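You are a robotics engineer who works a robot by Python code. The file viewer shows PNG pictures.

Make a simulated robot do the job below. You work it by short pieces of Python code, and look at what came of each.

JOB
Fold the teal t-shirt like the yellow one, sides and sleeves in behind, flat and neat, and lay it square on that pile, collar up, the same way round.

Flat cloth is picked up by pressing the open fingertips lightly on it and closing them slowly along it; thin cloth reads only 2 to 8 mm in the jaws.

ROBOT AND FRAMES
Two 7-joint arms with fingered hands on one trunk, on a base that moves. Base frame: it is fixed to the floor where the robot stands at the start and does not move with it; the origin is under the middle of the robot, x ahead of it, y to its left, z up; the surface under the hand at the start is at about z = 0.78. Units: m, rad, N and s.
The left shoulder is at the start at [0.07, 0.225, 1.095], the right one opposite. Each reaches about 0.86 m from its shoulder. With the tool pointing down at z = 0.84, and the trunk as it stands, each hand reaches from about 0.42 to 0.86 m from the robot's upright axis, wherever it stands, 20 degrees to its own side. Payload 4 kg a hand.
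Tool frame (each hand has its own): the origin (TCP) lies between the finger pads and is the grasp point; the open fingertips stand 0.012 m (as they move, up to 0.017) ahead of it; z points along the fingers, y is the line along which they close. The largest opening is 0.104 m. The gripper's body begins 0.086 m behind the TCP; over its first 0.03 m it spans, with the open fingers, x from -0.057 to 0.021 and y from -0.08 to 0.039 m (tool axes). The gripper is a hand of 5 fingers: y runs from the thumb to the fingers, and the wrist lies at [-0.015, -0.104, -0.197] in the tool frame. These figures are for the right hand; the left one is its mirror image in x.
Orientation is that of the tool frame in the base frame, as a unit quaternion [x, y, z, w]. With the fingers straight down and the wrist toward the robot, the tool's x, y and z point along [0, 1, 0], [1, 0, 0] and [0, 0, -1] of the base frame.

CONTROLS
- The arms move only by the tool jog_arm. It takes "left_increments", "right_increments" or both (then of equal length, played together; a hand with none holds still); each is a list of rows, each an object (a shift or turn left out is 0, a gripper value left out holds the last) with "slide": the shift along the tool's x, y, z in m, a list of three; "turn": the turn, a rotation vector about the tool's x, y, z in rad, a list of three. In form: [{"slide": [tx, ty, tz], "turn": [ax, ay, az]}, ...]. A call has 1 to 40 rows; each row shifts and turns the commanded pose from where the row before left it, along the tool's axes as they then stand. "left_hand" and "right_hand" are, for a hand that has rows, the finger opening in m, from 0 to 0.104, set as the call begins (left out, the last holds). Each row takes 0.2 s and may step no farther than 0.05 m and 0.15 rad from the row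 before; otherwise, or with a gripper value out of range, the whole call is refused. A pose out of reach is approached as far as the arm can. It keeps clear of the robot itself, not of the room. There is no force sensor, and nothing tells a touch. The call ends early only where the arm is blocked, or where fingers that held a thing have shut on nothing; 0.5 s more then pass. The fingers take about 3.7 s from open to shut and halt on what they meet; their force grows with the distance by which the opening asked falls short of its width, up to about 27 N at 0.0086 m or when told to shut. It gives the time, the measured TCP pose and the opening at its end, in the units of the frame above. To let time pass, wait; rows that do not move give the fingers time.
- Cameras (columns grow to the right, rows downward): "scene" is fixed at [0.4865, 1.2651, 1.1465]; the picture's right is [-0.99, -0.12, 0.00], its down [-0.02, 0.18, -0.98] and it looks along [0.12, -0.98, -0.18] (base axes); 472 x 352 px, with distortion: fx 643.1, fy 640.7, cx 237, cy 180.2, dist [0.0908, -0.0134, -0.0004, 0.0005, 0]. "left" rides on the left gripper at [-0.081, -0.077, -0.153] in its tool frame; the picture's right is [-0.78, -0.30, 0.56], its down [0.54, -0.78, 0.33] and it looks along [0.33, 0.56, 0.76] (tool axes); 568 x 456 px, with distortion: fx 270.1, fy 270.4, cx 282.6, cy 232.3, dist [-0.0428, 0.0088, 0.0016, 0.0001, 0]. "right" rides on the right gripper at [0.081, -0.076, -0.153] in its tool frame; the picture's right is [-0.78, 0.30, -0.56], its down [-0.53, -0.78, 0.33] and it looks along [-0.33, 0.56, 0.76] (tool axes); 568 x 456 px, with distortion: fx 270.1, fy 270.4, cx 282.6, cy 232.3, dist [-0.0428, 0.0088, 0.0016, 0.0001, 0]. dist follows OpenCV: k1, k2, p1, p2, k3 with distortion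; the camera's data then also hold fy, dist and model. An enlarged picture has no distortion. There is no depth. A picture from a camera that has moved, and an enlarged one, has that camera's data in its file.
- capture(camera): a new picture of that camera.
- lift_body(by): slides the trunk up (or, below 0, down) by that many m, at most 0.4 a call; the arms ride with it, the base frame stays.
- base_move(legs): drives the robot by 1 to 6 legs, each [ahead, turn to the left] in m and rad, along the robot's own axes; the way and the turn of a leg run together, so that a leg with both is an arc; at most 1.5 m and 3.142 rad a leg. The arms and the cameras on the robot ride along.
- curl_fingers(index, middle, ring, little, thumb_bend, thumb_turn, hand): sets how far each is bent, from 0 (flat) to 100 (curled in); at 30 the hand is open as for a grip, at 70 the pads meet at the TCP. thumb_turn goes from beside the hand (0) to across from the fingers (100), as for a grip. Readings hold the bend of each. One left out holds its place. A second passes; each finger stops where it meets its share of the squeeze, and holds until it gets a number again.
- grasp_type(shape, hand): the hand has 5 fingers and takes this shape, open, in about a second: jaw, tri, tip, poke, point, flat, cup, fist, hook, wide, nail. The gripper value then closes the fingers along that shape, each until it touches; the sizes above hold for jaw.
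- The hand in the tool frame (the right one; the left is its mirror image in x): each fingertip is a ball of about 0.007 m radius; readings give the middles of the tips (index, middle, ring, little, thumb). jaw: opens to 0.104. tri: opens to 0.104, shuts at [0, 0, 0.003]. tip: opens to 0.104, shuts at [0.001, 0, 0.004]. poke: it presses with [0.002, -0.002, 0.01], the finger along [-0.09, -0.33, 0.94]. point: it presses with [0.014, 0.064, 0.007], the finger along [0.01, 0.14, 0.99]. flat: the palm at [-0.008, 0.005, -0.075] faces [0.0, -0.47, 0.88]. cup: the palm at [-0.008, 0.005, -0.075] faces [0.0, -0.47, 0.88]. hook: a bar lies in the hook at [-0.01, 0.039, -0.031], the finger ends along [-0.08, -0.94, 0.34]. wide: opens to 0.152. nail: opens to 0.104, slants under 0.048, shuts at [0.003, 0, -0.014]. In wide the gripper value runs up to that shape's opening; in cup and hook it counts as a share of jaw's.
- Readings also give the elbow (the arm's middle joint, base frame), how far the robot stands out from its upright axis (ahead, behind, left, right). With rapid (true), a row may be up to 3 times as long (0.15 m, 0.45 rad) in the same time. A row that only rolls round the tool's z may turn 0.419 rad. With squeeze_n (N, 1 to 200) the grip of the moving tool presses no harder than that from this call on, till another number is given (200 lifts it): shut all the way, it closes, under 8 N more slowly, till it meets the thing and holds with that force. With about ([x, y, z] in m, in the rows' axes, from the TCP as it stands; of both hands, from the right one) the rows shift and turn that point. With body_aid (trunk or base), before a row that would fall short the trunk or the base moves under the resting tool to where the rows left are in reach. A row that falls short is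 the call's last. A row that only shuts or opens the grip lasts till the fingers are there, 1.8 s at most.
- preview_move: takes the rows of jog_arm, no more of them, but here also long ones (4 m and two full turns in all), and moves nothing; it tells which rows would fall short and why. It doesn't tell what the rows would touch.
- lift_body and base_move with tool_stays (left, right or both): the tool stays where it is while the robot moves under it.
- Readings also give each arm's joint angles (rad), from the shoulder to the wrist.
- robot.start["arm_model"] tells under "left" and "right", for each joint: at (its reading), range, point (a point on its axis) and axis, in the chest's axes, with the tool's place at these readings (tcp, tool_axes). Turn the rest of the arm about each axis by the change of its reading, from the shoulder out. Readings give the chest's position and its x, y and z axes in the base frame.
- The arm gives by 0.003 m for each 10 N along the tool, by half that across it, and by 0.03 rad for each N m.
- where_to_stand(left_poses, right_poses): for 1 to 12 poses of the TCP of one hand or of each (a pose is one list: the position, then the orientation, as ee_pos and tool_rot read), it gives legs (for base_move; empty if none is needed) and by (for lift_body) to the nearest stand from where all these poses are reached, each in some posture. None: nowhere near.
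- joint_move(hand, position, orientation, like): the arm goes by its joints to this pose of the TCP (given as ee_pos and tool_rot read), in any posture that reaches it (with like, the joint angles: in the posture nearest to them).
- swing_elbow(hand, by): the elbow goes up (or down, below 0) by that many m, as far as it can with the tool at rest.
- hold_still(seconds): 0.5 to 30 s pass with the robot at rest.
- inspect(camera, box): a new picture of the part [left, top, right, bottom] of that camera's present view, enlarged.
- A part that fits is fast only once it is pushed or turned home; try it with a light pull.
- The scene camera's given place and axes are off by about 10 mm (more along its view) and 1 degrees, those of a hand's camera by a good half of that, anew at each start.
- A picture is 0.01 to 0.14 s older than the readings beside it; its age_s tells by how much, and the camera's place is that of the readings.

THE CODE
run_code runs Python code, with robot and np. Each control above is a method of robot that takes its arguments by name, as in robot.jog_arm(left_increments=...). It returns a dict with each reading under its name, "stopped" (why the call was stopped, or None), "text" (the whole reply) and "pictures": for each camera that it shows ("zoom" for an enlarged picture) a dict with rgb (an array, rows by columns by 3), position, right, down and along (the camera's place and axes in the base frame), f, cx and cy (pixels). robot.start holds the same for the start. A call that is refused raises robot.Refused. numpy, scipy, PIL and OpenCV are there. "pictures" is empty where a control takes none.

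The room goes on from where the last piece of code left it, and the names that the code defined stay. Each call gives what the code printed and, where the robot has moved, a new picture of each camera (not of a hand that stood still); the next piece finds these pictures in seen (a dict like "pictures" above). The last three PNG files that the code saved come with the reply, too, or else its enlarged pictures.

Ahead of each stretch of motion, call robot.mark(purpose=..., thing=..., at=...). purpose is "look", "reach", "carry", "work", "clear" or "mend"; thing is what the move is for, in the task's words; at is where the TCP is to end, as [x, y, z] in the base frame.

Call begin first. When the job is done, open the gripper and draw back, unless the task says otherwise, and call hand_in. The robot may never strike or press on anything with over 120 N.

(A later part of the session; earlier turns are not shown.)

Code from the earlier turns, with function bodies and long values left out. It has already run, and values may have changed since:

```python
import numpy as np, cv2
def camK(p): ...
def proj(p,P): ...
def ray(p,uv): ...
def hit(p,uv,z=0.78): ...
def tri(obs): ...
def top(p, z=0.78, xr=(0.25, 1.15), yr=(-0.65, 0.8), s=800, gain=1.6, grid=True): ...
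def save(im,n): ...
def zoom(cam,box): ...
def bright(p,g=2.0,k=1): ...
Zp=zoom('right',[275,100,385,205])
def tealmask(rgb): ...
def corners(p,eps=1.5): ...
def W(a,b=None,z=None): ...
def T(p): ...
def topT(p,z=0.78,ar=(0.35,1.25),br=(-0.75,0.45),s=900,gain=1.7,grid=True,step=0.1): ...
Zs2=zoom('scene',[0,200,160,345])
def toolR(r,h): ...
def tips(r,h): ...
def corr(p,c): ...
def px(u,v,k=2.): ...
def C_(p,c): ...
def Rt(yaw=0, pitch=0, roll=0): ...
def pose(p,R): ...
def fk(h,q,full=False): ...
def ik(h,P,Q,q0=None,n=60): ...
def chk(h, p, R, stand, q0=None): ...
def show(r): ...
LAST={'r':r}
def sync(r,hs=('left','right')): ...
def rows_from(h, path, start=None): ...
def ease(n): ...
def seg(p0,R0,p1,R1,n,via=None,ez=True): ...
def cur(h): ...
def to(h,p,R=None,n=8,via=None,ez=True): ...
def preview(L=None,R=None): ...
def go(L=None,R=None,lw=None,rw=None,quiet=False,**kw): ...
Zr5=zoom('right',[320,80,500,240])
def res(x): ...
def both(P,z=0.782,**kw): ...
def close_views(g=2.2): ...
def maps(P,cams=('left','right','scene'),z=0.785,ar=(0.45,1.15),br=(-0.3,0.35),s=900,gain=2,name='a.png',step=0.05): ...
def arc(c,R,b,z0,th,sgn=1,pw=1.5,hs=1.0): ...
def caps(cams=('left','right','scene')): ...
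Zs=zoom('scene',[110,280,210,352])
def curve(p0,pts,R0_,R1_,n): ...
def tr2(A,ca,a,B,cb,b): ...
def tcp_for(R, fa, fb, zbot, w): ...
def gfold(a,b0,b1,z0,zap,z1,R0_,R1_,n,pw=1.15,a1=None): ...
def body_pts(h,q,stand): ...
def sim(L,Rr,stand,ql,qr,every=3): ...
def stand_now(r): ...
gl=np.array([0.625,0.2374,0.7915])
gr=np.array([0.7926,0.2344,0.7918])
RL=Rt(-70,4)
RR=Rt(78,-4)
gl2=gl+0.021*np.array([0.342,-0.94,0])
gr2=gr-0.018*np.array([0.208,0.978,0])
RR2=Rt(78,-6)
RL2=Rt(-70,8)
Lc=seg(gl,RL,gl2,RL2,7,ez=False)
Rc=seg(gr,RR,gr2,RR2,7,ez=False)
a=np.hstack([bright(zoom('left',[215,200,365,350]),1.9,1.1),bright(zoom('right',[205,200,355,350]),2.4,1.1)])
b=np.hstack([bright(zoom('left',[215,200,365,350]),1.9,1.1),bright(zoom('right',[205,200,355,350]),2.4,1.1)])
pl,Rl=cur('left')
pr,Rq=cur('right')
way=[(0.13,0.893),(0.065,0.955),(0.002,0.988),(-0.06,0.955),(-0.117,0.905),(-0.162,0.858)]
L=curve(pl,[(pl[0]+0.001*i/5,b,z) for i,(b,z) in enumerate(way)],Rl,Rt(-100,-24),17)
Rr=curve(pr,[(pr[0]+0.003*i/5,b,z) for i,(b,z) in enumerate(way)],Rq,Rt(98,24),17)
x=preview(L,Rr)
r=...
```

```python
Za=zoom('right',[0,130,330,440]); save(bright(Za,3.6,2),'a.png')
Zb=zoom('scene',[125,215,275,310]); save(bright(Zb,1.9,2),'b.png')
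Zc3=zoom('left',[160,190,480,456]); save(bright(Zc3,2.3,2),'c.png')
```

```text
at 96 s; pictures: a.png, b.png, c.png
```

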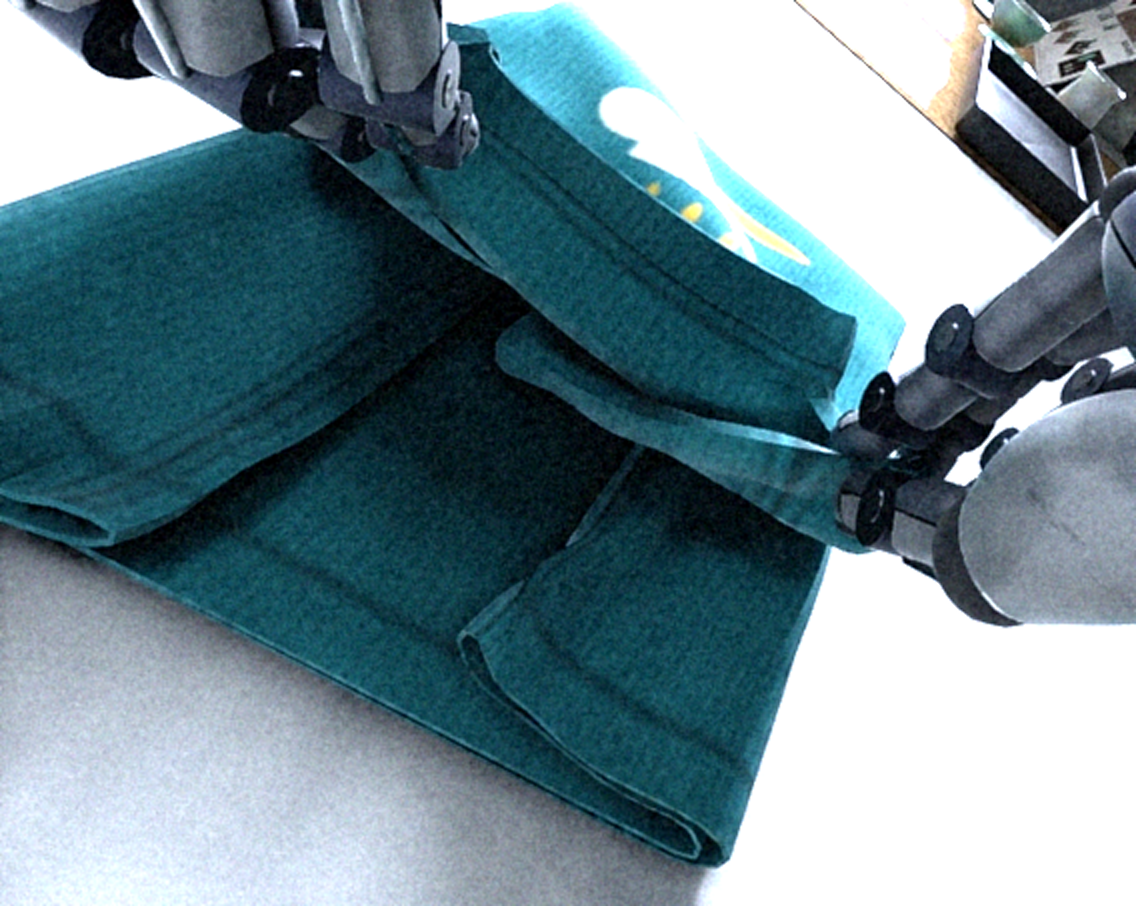

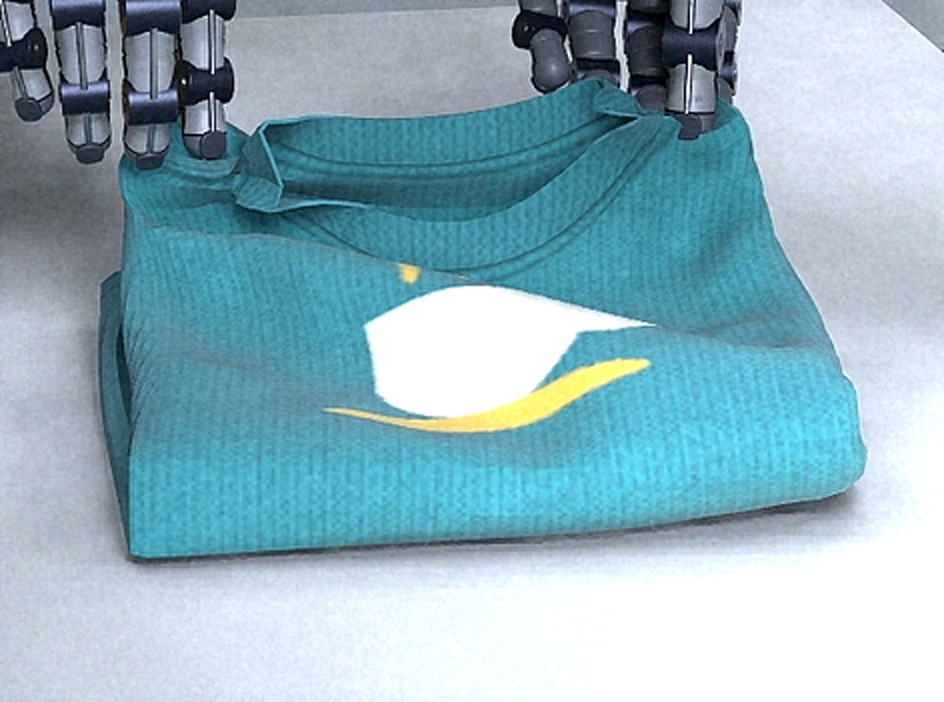

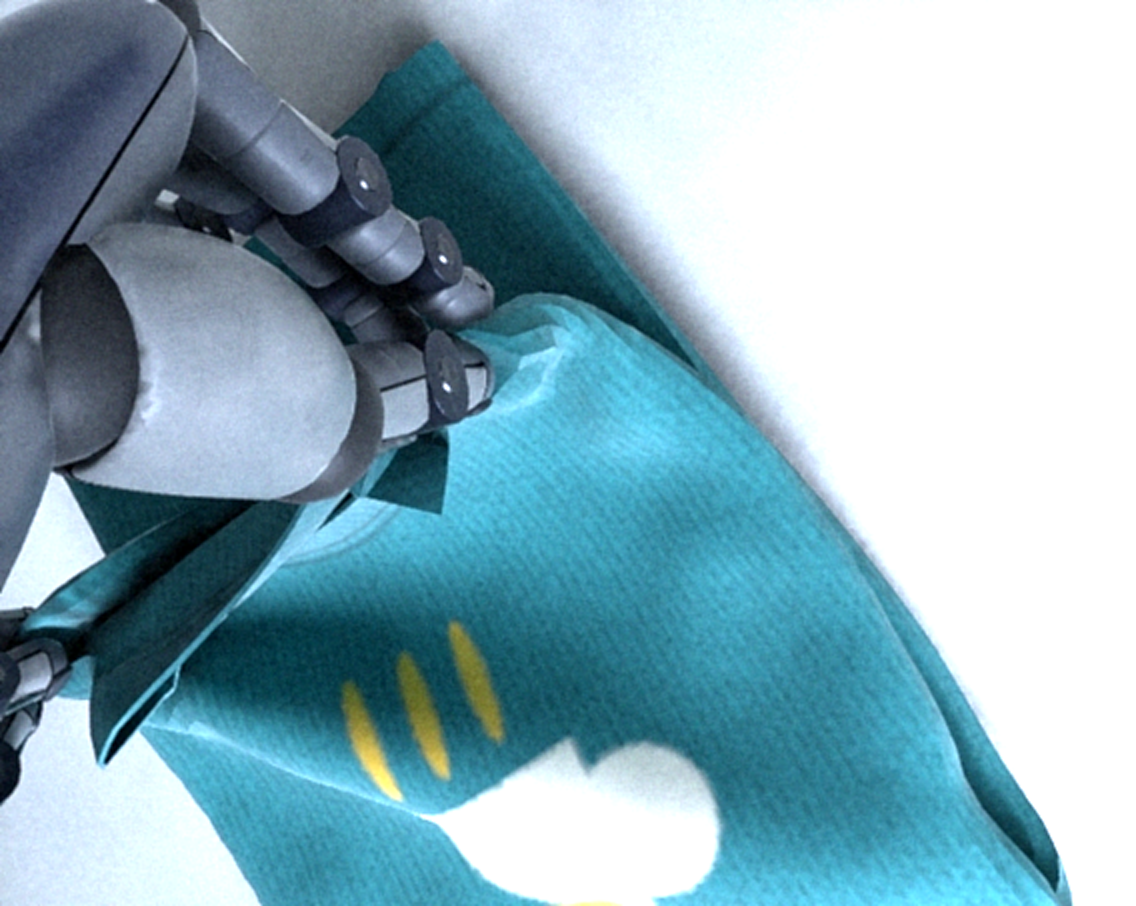

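```python
L=to('left',(0.633,-0.205,0.821),Rt(-100,-33),n=6,via=(0.633,-0.19,0.838)); Rr=to('right',(0.793,-0.205,0.821),Rt(98,33),n=6,via=(0.792,-0.19,0.838))
x=preview(L,Rr)
if 'every row' in x['text']:
    r=go(L,Rr)
    Za=zoom('right',[0,130,380,456]); save(bright(Za,3.0,2),'a.png')
    Zb=zoom('scene',[125,205,275,310]); save(bright(Zb,1.9,2),'b.png')
    Pn=caps(); maps(Pn,z=0.792,ar=(0.55,0.9),br=(-0.32,0.12),s=1400,step=0.05,name='c.png')
```

```text
every row is in reach
left fingertips at the last pose, as now bent (base frame): [[0.66, 0.017, 0.816], [0.677, 0.02, 0.816], [0.693, 0.022, 0.821], [0.71, 0.016, 0.83], [0.665, 0.029, 0.823]]
right fingertips at the last pose, as now bent (base frame): [[0.809, 0.069, 0.821], [0.824, 0.079, 0.822], [0.841, 0.081, 0.822], [0.857, 0.085, 0.834], [0.82, 0.064, 0.814]]
left err mm [1.8 2.1 1.3] rot [-0.37 -0.09  0.11]
right err mm [ 0.9 -1.4  1.3] rot [0.26 0.36 0.13]
left T [ 0.6348 -0.2029  0.8223] y [-0.148 -0.829 -0.539] z [ 0.092  0.531 -0.842] w 0.0 q [1.454, -0.368, -1.63, 1.29, 1.484, -1.449, -0.127] el [0.64 0.09 1.06]
right T [ 0.7939 -0.2064  0.8223] y [-0.115  0.833  0.541] z [-0.082  0.535 -0.841] w 0.0 q [0.85, 0.908, -0.937, 1.319, 2.384, -1.365, -1.571] el [ 0.54 -0.48  0.96]
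t 98.1 stopped None base (array([ 0.277, -0.019]), np.float64(2.7)) chest [0.2681, 0.0756, 1.0973] [0.58, 0.27, 0.31, 0.55]
at 99 s; pictures: scene, right, left, a.png, b.png, c.png
```

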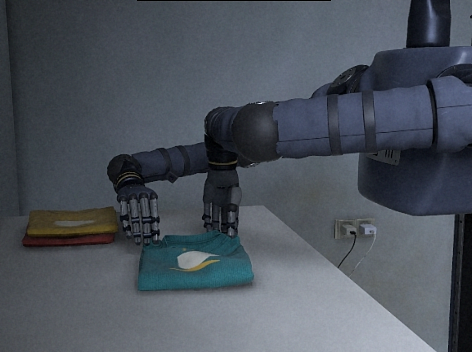

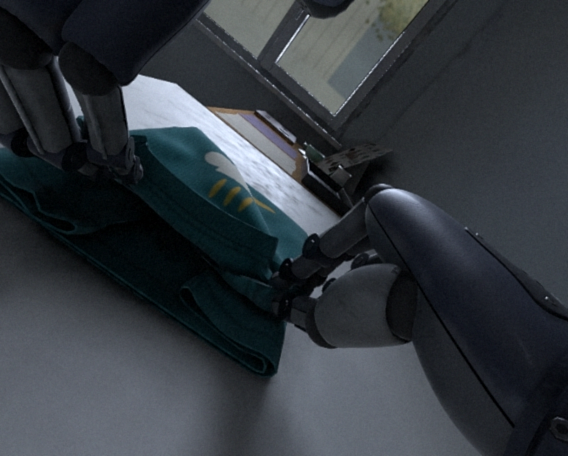

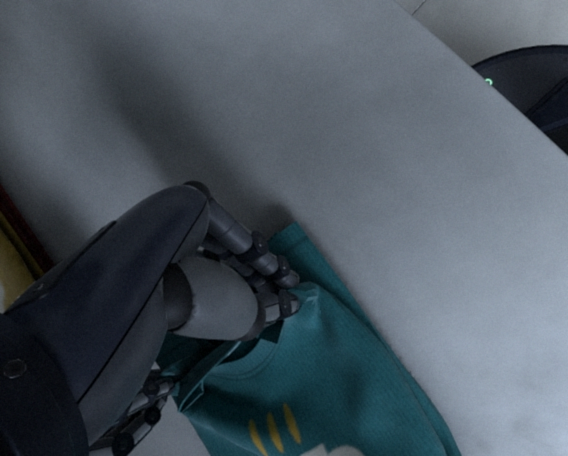

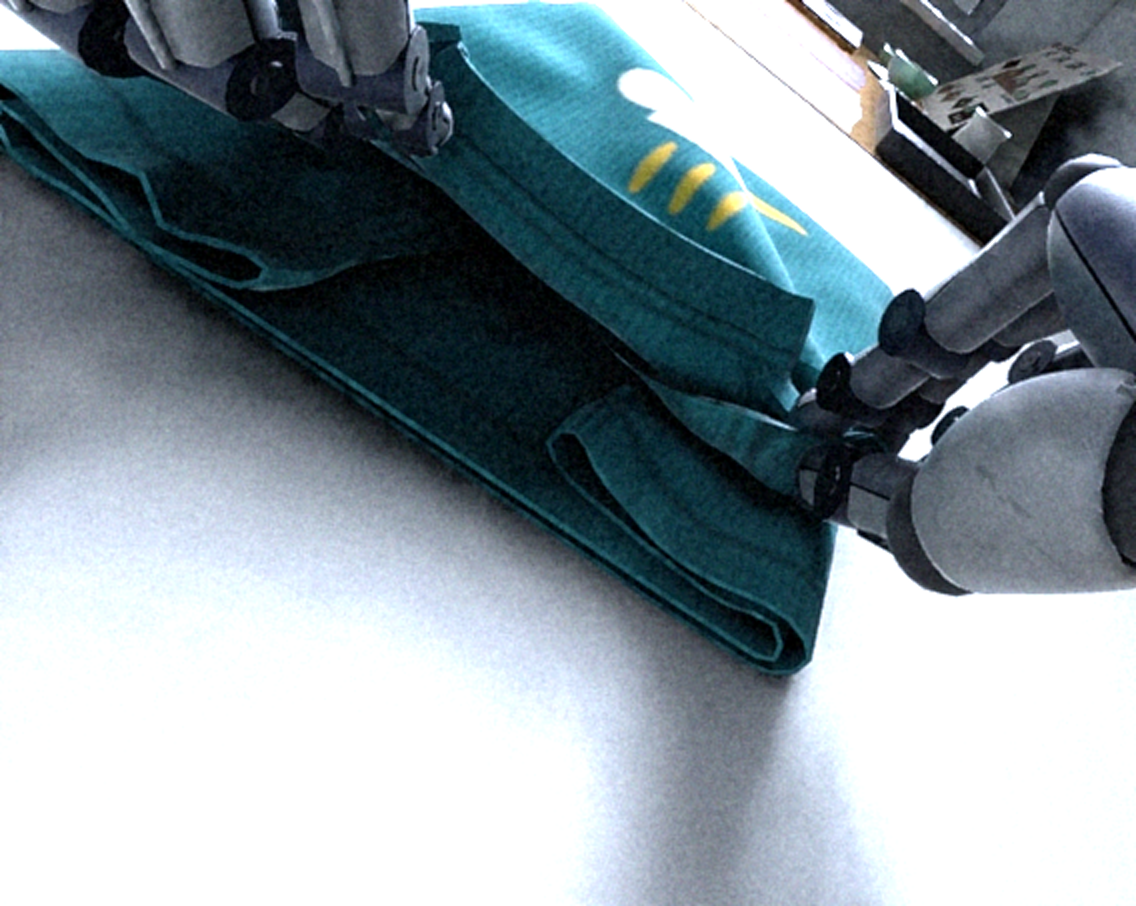

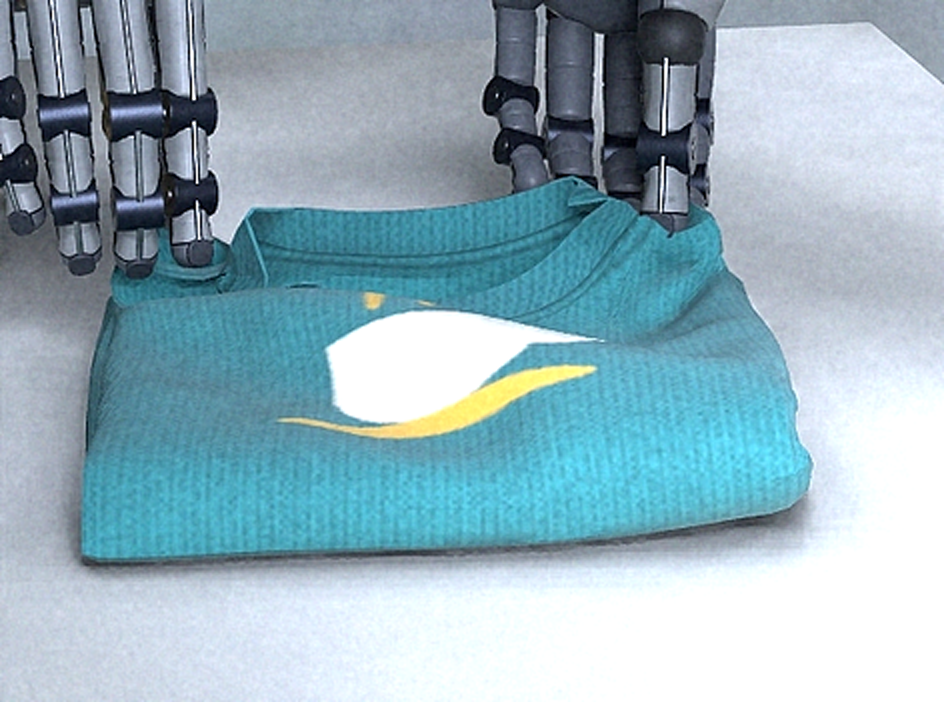

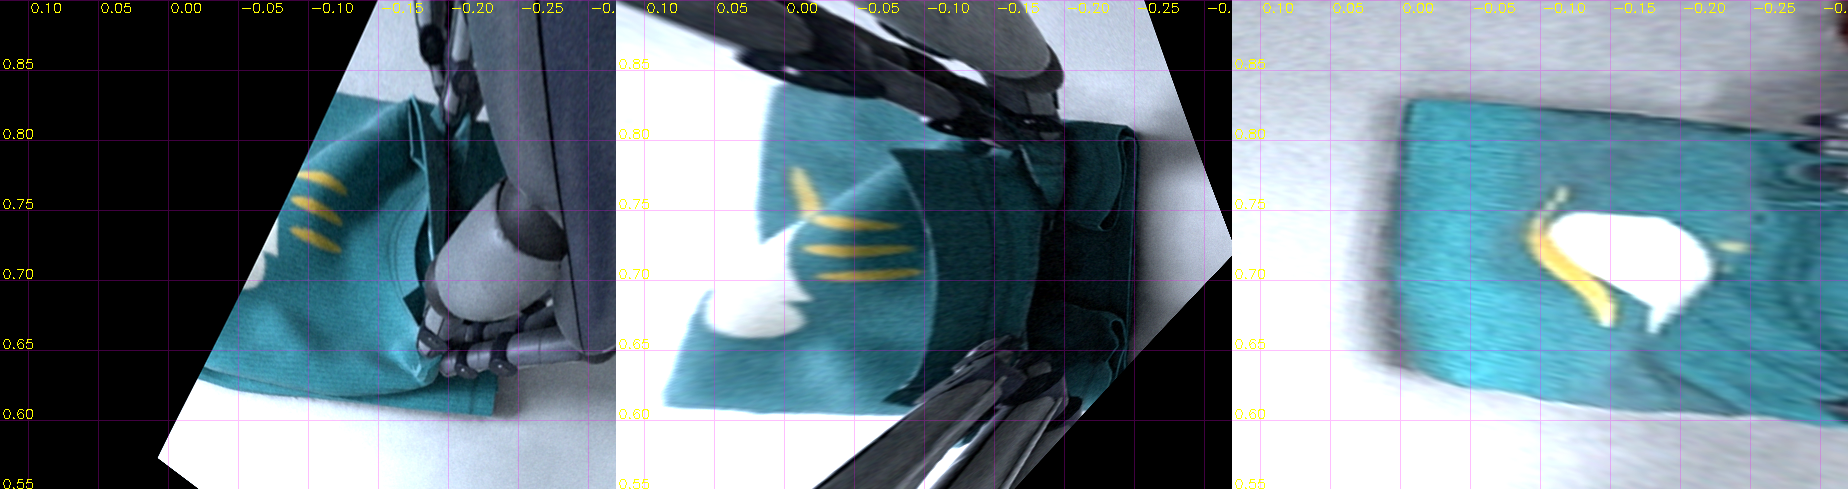

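```python
def tcp_dig(R,pos,w,side):
    # TCP for which the thumb (side=-1) or the finger row (side=+1) sits at pos
    return np.array(pos,float)-T(R@np.array([0,side*(w/2+0.007),0.0035]))
RL=Rt(-95,-12); RR=Rt(92,12)
l1=tcp_dig(RL,(0.633,-0.203,0.819),0.035,-1); q1=tcp_dig(RR,(0.792,-0.206,0.818),0.035,1)
L=to('left',l1,RL,n=7,ez=False); Rr=to('right',q1,RR,n=7,ez=False)
print(l1,q1)
x=preview(L,Rr)
if 'every row' in x['text']:
    robot.mark(purpose='clear',thing='teal t-shirt, folded in half',at=W(l1).tolist())
    r=go(L,Rr,lw=0.035,rw=0.035)
    for h in ('left','right'): print(T(tips(r,h)).round(4))
    Za=zoom('right',[0,130,380,456]); save(bright(Za,3.0,2),'a.png')
    Zb=zoom('scene',[125,205,275,310]); save(bright(Zb,1.9,2),'b.png')
    Zc3=zoom('left',[160,170,440,420]); save(bright(Zc3,2.3,1.6),'c.png')
```

```text
[ 0.63084792 -0.22759835  0.81732968] [ 0.79286175 -0.23067727  0.81632968]
every row is in reach
left fingertips at the last pose, as now bent (base frame): [[0.665, -0.006, 0.815], [0.682, -0.002, 0.814], [0.697, 0.003, 0.819], [0.714, 0.003, 0.83], [0.669, 0.008, 0.817]]
right fingertips at the last pose, as now bent (base frame): [[0.818, 0.045, 0.815], [0.834, 0.053, 0.815], [0.851, 0.054, 0.818], [0.866, 0.06, 0.83], [0.829, 0.036, 0.812]]
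left err mm [1.2 1.6 1.5] rot [-0.41 -0.13  0.21]
right err mm [ 0.9 -2.   1.5] rot [0.43 0.02 0.09]
left T [ 0.632  -0.226   0.8188] y [-0.089 -0.976 -0.201] z [ 0.015  0.2   -0.98 ] w 0.0336 q [1.344, -0.182, -1.555, 1.506, 1.36, -1.169, -0.03] el [0.65 0.15 1.02]
right T [ 0.7938 -0.2327  0.8178] y [-0.033  0.979  0.201] z [-0.007  0.2   -0.98 ] w 0.0348 q [0.96, 1.016, -1.03, 1.545, 2.059, -1.23, -1.26] el [ 0.53 -0.5   1.  ]
t 100.5 stopped None base (array([ 0.277, -0.019]), np.float64(2.7)) chest [0.2682, 0.0754, 1.0971] [0.57, 0.27, 0.31, 0.57]
[[ 0.6244 -0.2497  0.8109]
 [ 0.6413 -0.2508  0.8099]
 [ 0.6566 -0.2531  0.8134]
 [ 0.6724 -0.2585  0.8251]
 [ 0.6339 -0.2011  0.8212]]
[[ 0.7864 -0.2095  0.819 ]
 [ 0.8047 -0.2078  0.8191]
 [ 0.8198 -0.2067  0.822 ]
 [ 0.8352 -0.2077  0.8356]
 [ 0.7935 -0.2573  0.8091]]
at 101 s; pictures: scene, right, left, a.png, b.png, c.png
```

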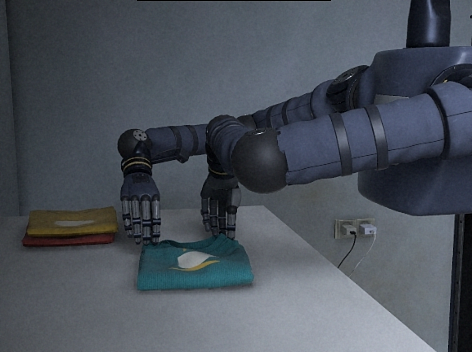

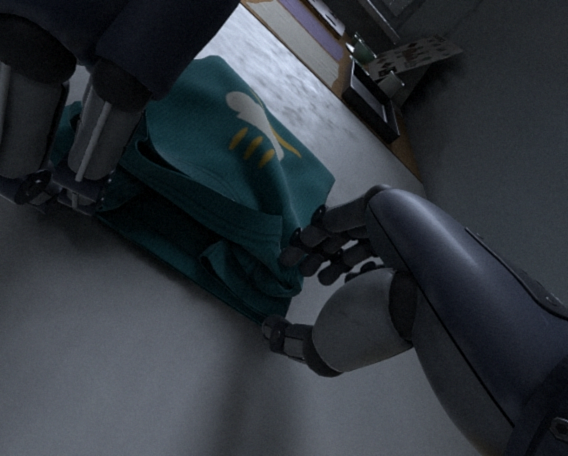

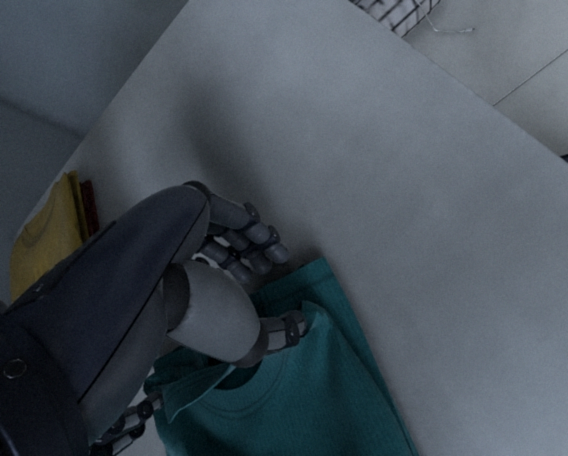

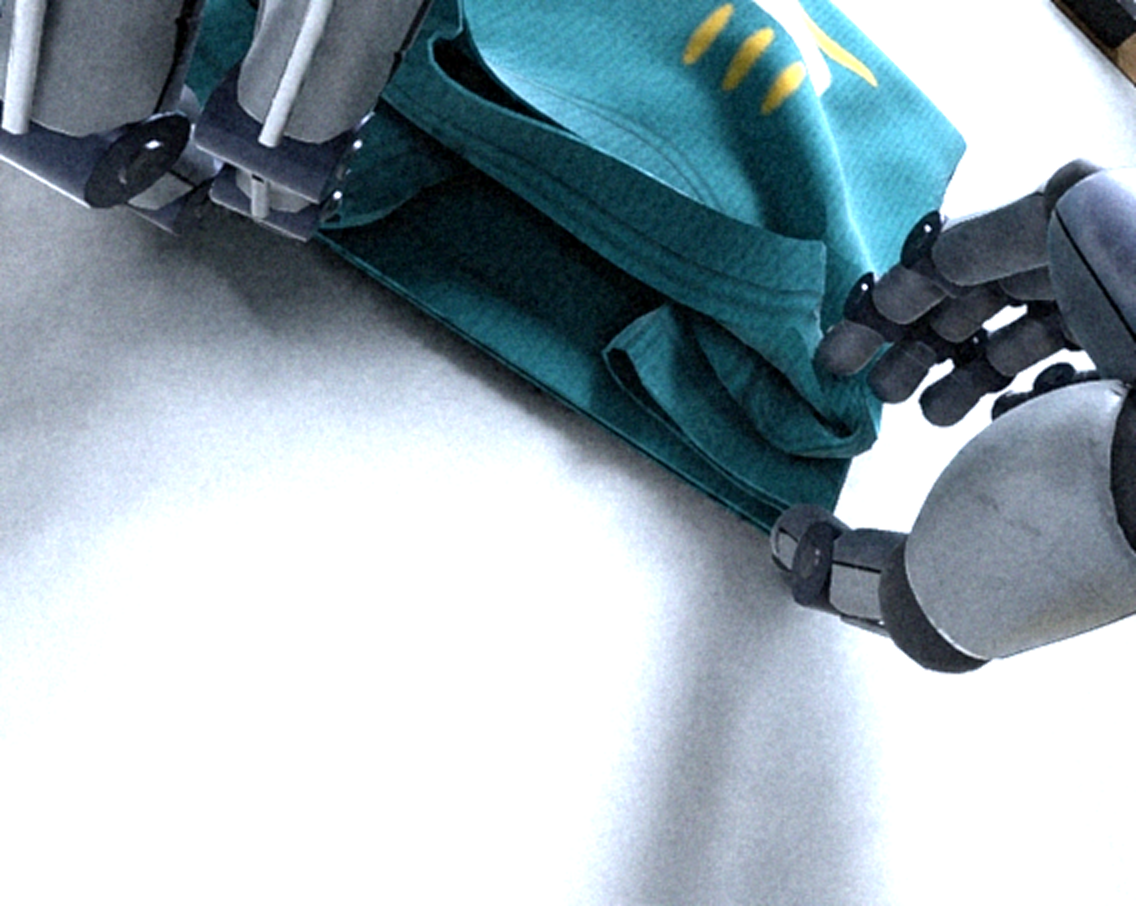

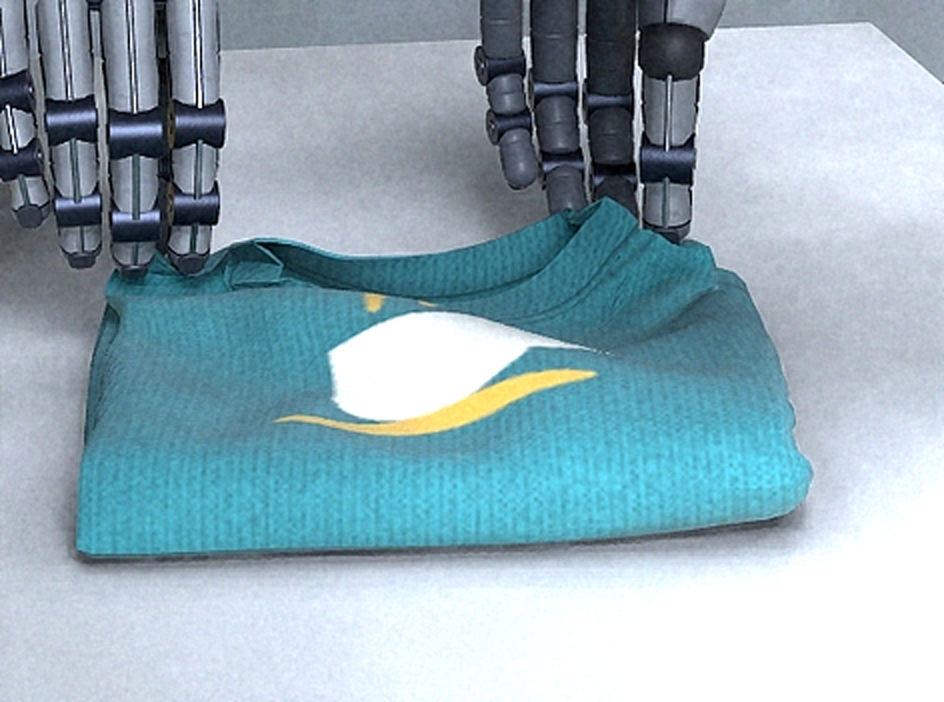

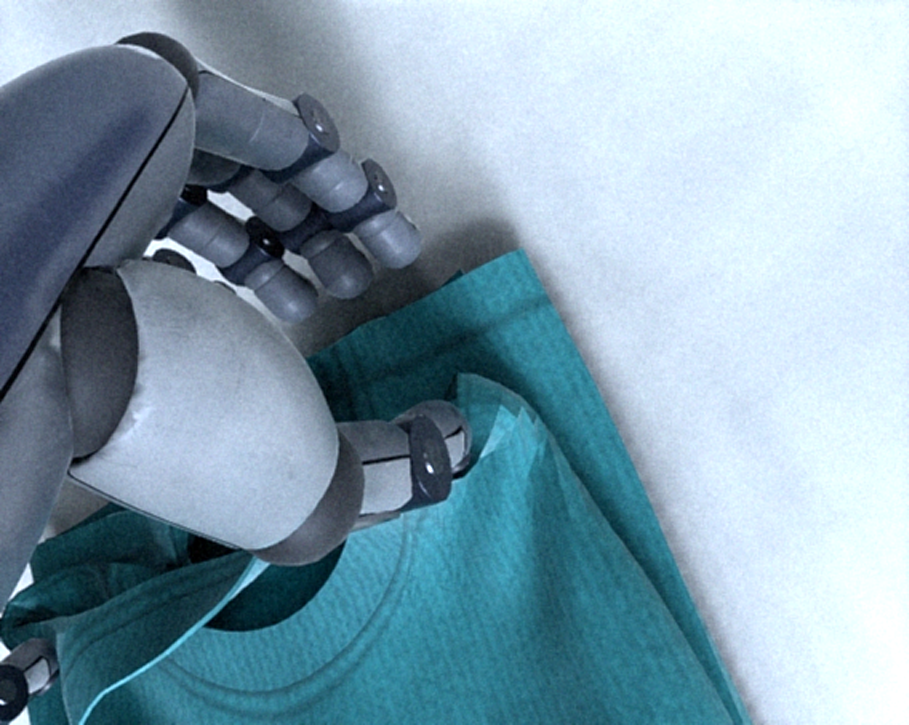

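```python
RL2=Rt(-92,3); RR2=Rt(90,-3)
l2=tcp_dig(RL2,(0.637,-0.222,0.8095),0.035,-1); q2=tcp_dig(RR2,(0.782,-0.226,0.8095),0.035,1)
l3=tcp_dig(RL2,(0.637,-0.243,0.809),0.035,-1); q3=tcp_dig(RR2,(0.780,-0.250,0.809),0.035,1)
l4=l3+(0,-0.012,0.035); q4=q3+(0,-0.012,0.035)
L=to('left',l2,RL2,n=4,ez=False)+seg(l2,RL2,l3,RL2,3,ez=False)+seg(l3,RL2,l4,RL2,3); Rr=to('right',q2,RR2,n=4,ez=False)+seg(q2,RR2,q3,RR2,3,ez=False)+seg(q3,RR2,q4,RR2,3)
x=preview(L,Rr)
if 'every row' in x['text']:
    robot.mark(purpose='work',thing='teal t-shirt, smooth shoulders and collar',at=W(l4).tolist())
    r=go(L,Rr)
    Za=zoom('right',[60,40,360,330]); save(bright(Za,2.8,2),'a.png')
    Zb=zoom('scene',[125,205,275,310]); save(bright(Zb,1.9,2),'b.png')
    Pn=caps(); maps(Pn,z=0.8,ar=(0.55,0.9),br=(-0.32,0.08),s=1500,step=0.05,name='c.png')
```

```text
every row is in reach
left fingertips at the last pose, as now bent (base frame): [[0.695, -0.076, 0.848], [0.711, -0.071, 0.848], [0.726, -0.066, 0.852], [0.742, -0.062, 0.864], [0.686, -0.026, 0.846]]
right fingertips at the last pose, as now bent (base frame): [[0.818, 0.008, 0.846], [0.834, 0.015, 0.846], [0.849, 0.021, 0.849], [0.862, 0.028, 0.861], [0.84, -0.037, 0.849]]
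left err mm [0.4 1.5 1.8] rot [-0.45 -0.18  0.02]
right err mm [ 0.3 -1.8  1.8] rot [ 0.32  0.33 -0.08]
left T [ 0.6366 -0.2777  0.8506] y [-0.035 -0.998  0.06 ] z [-0.005 -0.06  -0.998] w 0.0336 q [1.333, -0.175, -1.515, 1.511, 1.319, -0.946, 0.021] el [0.65 0.15 1.02]
right T [ 0.7803 -0.288   0.8506] y [-0.001  0.998 -0.058] z [-0.006 -0.058 -0.998] w 0.0348 q [1.119, 1.119, -1.096, 1.656, 1.899, -1.356, -1.075] el [ 0.52 -0.52  1.03]
t 103.4 stopped None base (array([ 0.277, -0.019]), np.float64(2.7)) chest [0.2682, 0.0756, 1.0953] [0.55, 0.27, 0.31, 0.59]
at 103 s; pictures: scene, right, left, a.png, b.png, c.png
```

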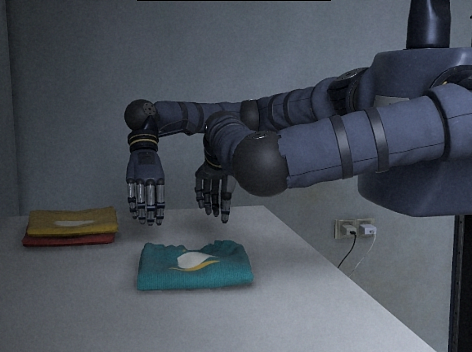

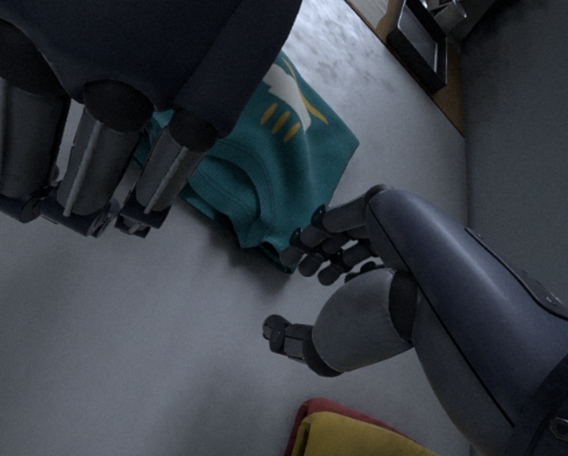

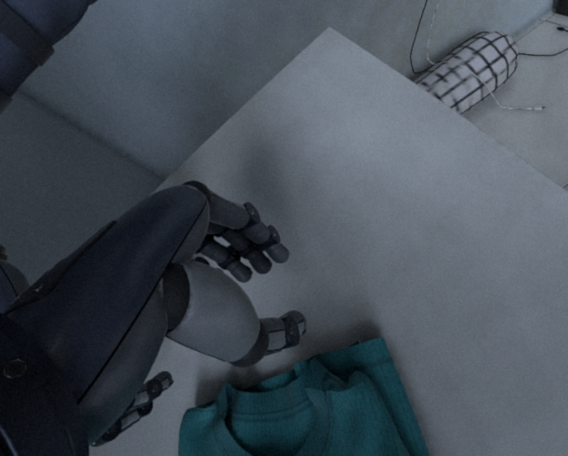

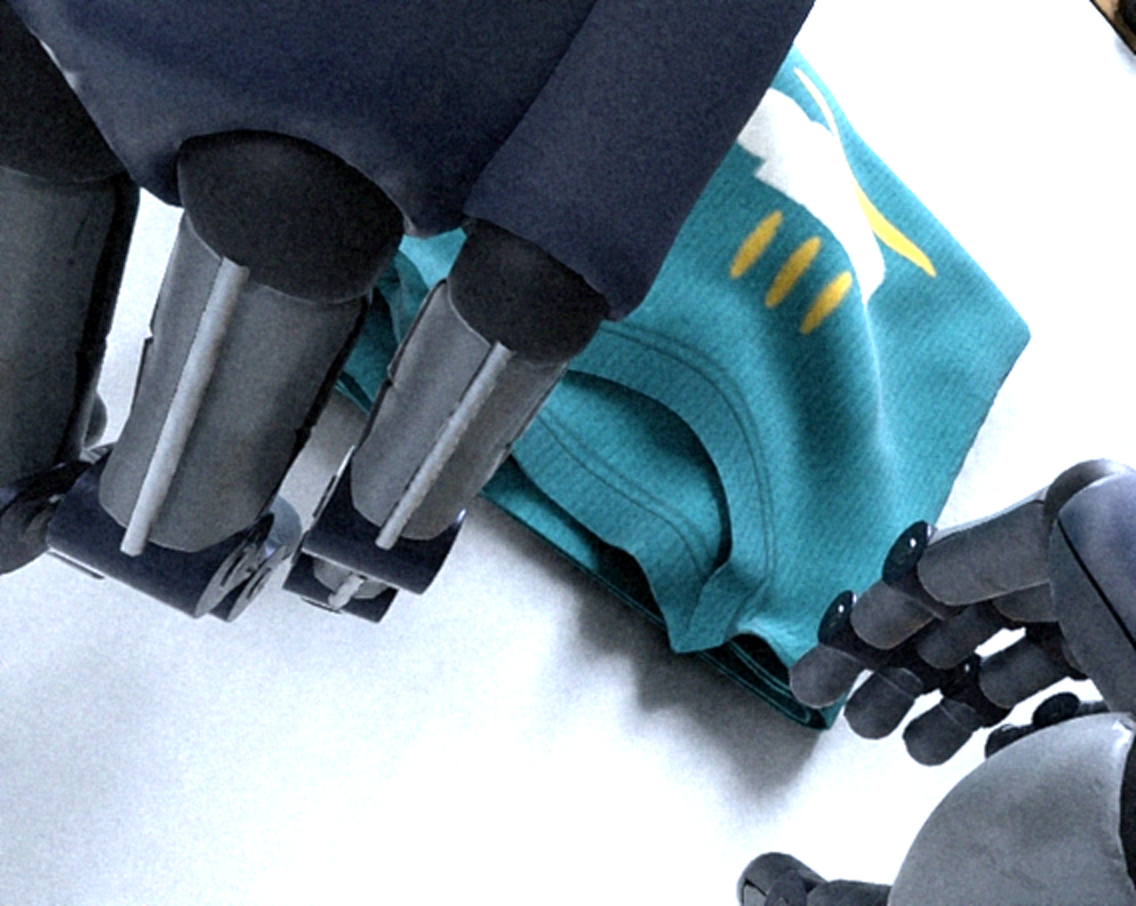

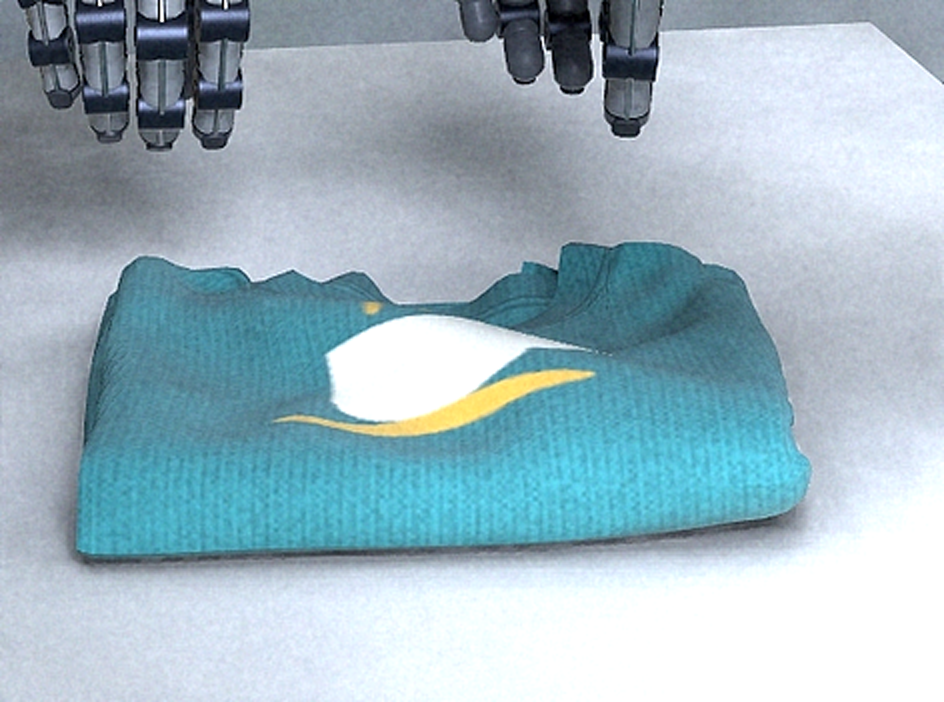

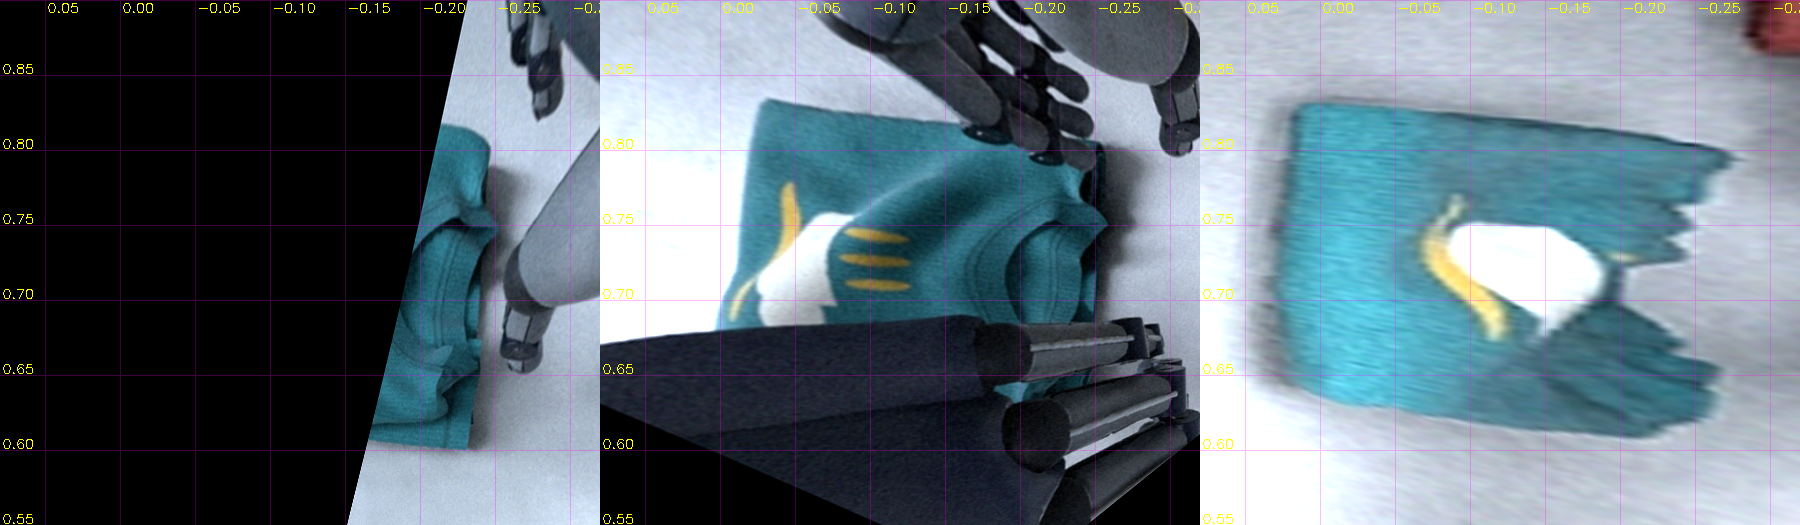

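```python
Zl7=zoom('left',[165,300,445,456]); save(bright(Zl7,2.6,2),'a.png')
save(topT(C_(Zl7,'left'),z=0.798,ar=(0.58,0.84),br=(-0.29,-0.15),s=3600,step=0.02,gain=2.6),'b.png')
Zf=zoom('left',[330,0,568,200]); save(bright(Zf,2.0,1.6),'c.png')
PB=dict(Pn)
```

```text
at 103 s; pictures: a.png, b.png, c.png
```

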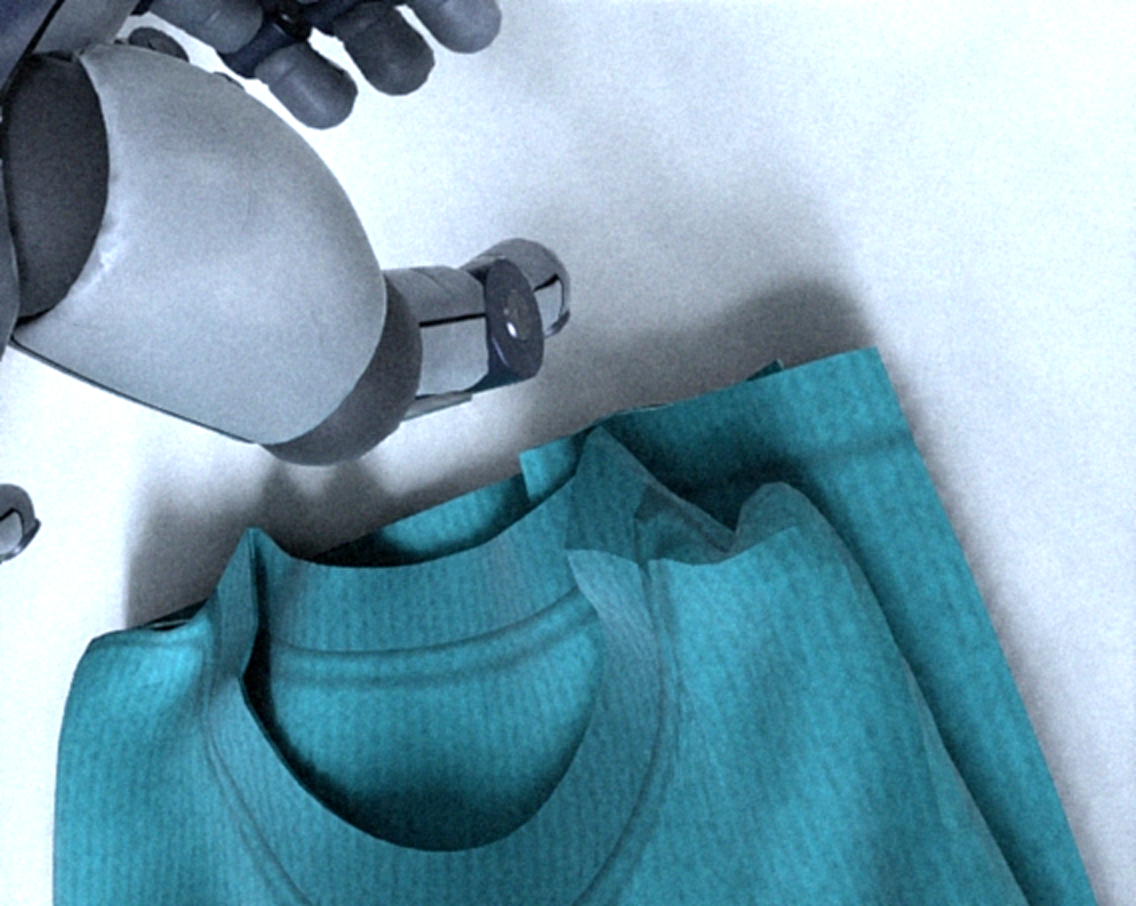

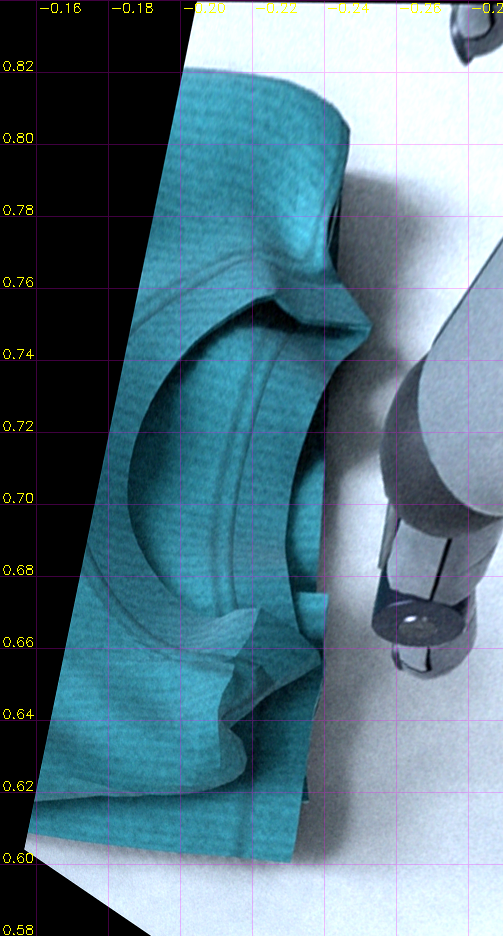

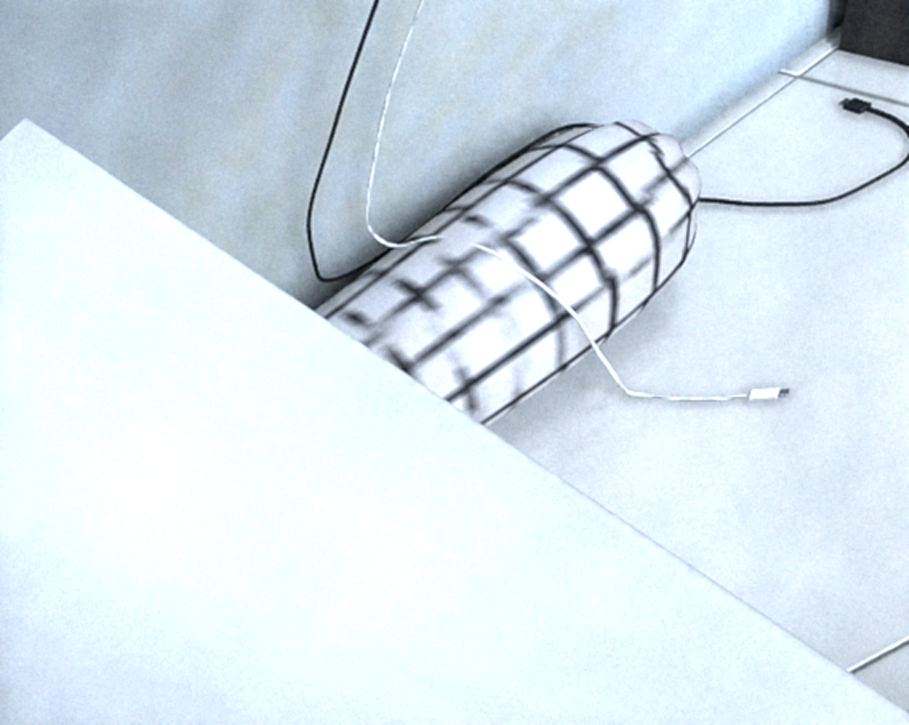

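```python
print('cable end',T(hit(C_(Zf,'left'),[px(770,395,1.6),px(625,390,1.6),px(487,425,1.6)],0.0)).round(2))
for nm,a,b,c_ in [('yel fold far top',(290,85),(108,372),(605,218)),('yel fold near',(285,608),(882,372),(565,640)),('collar far',(818,470),(262,200),(977,712))]:
    X,e=tri([(C_(Zp,'right'),px(*a)),(C_(Zr5,'right'),px(*c_))]); X2,e2=tri([(C_(Zp,'right'),px(*a)),(C_(Zr5,'right'),px(*c_)),(C_(globals().get('ZsP',Zs) if False else Zs2,'scene'),proj(Zs2,X))]); print(nm,T(X).round(3),e)
save(topT(C_(Zp,'right'),z=0.815,ar=(0.8,1.12),br=(-0.66,-0.30),s=2400,gain=2,step=0.05),'a.png')
sc=C_(Pn['scene'],'scene')
for uv,bb in [((358,170),0.10),((358,170),-0.02),((415,217),0.12)]:
    c,d=ray(sc,[uv]); c=T(c);d=T(d[0]); print(uv,(c+d*(bb-c[1])/d[1]).round(3))
ql0=LAST['r']['left_joint angles']; qr0=LAST['r']['right_joint angles']
for stand in [(0.30,-0.33,0,1.095),(0.33,-0.31,0,1.095),(0.33,-0.33,5,1.095),(0.36,-0.30,0,1.095)]:
    print(stand)
    L=[((0.636,-0.215,0.796),Rt(-80,-8)),((0.885,-0.45,0.98),Rt(-72,0,0)),((0.885,-0.56,0.835),Rt(-72,0,0))]
    Rr=[((0.783,-0.235,0.796),Rt(70,8)),((1.034,-0.45,0.98),Rt(78,0,0)),((1.034,-0.56,0.835),Rt(78,0,0))]
    sim(L,Rr,stand,[1.0,0.9,-1.3,2.2,1.5,-1.0,-0.3],[1.3,0.3,-1.3,1.5,1.6,-1.2,-0.4],1)
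```

```text
cable end [[-0.1  -0.82  0.  ]
 [-0.04 -0.92  0.  ]
 [ 0.06 -0.99  0.  ]]
yel fold far top [ 1.033 -0.347  0.82 ] [0.0001, 0.0001]
yel fold near [ 0.852 -0.353  0.811] [0.0009, 0.0009]
collar far [ 1.008 -0.579  0.814] [0.0002, 0.0002]
(358, 170) [0.492 0.1   1.   ]
(358, 170) [ 0.443 -0.02   0.98 ]
(415, 217) [0.405 0.12  0.925]
(0.3, -0.33, 0, 1.095)
0 L [ 1.   1.  -1.3  2.4  1.3 -1.1 -0.1] 0.0 [0.54 0.16 1.  ] R [ 1.1  0.4 -1.4  1.7  1.1 -0.9  0.1] 0.0 [ 0.66 -0.66  0.97] gap 0.04 16 27
1 L [ 1.5  0.1 -1.2  1.2  1.5 -1.3 -0.2] 0.0 [ 0.7  -0.1   1.08] R [ 1.7  0.1 -1.2  0.1  1.9 -1.5 -1.3] 0.017 [ 0.7  -0.56  1.14] gap 0.035 16 27
2 L [ 1.3 -0.3 -1.3  0.7  1.4 -1.  -0.3] 0.0 [ 0.67 -0.21  1.03] R [ 1.5  0.2 -1.2  0.1  1.9 -1.4 -1.5] 0.022 [ 0.69 -0.61  1.06] gap 0.033 16 27
(0.33, -0.31, 0, 1.095)
0 L [ 1.   0.9 -1.4  2.4  1.1 -1.1  0.1] 0.0 [0.58 0.17 0.99] R [ 1.1  0.5 -1.4  1.9  1.  -0.9  0.2] 0.0 [ 0.67 -0.66  0.96] gap 0.04 16 27
1 L [ 1.5  0.1 -1.2  1.3  1.4 -1.3 -0.1] 0.0 [ 0.73 -0.09  1.08] R [ 1.6  0.2 -1.2  0.5  1.9 -1.5 -1.1] 0.0 [ 0.72 -0.6   1.12] gap 0.043 20 27
2 L [ 1.3 -0.3 -1.3  0.8  1.3 -1.  -0.2] 0.0 [ 0.7  -0.19  1.02] R [ 1.5  0.3 -1.2  0.1  1.9 -1.5 -1.6] 0.002 [ 0.72 -0.6   1.06] gap 0.038 27 4
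(0.33, -0.33, 5, 1.095)
0 L [ 1.1  0.9 -1.4  2.4  1.2 -1.1 -0. ] 0.0 [0.55 0.16 0.99] R [ 1.1  0.5 -1.4  1.9  1.  -0.9  0.3] 0.0 [ 0.7  -0.67  0.96] gap 0.04 16 27
1 L [ 1.5 -0.  -1.2  1.2  1.5 -1.3 -0.2] 0.0 [ 0.71 -0.1   1.08] R [ 1.6  0.4 -1.2  0.7  1.9 -1.4 -1. ] 0.0 [ 0.74 -0.64  1.11] gap 0.043 20 27
2 L [ 1.3 -0.3 -1.3  0.8  1.3 -1.  -0.3] 0.0 [ 0.69 -0.2   1.02] R [ 1.4  0.6 -1.2  0.6  1.9 -1.4 -1.3] 0.0 [ 0.72 -0.68  1.04] gap 0.043 20 27
(0.36, -0.3, 0, 1.095)
0 L [ 1.   0.9 -1.4  2.5  1.1 -1.2  0.2] 0.009 [0.62 0.17 0.98] R [ 1.1  0.5 -1.4  2.   0.9 -0.9  0.3] 0.0 [ 0.69 -0.67  0.96] gap 0.039 16 27
1 L [ 1.5  0.1 -1.2  1.4  1.4 -1.3  0. ] 0.0 [ 0.76 -0.07  1.07] R [ 1.6  0.4 -1.3  0.8  1.9 -1.4 -1. ] 0.0 [ 0.74 -0.64  1.11] gap 0.043 20 27
2 L [ 1.3 -0.3 -1.3  1.   1.2 -1.  -0.1] 0.0 [ 0.73 -0.18  1.01] R [ 1.4  0.5 -1.2  0.7  1.9 -1.4 -1.3] 0.0 [ 0.72 -0.68  1.04] gap 0.043 20 27
at 103 s; pictures: a.png
```

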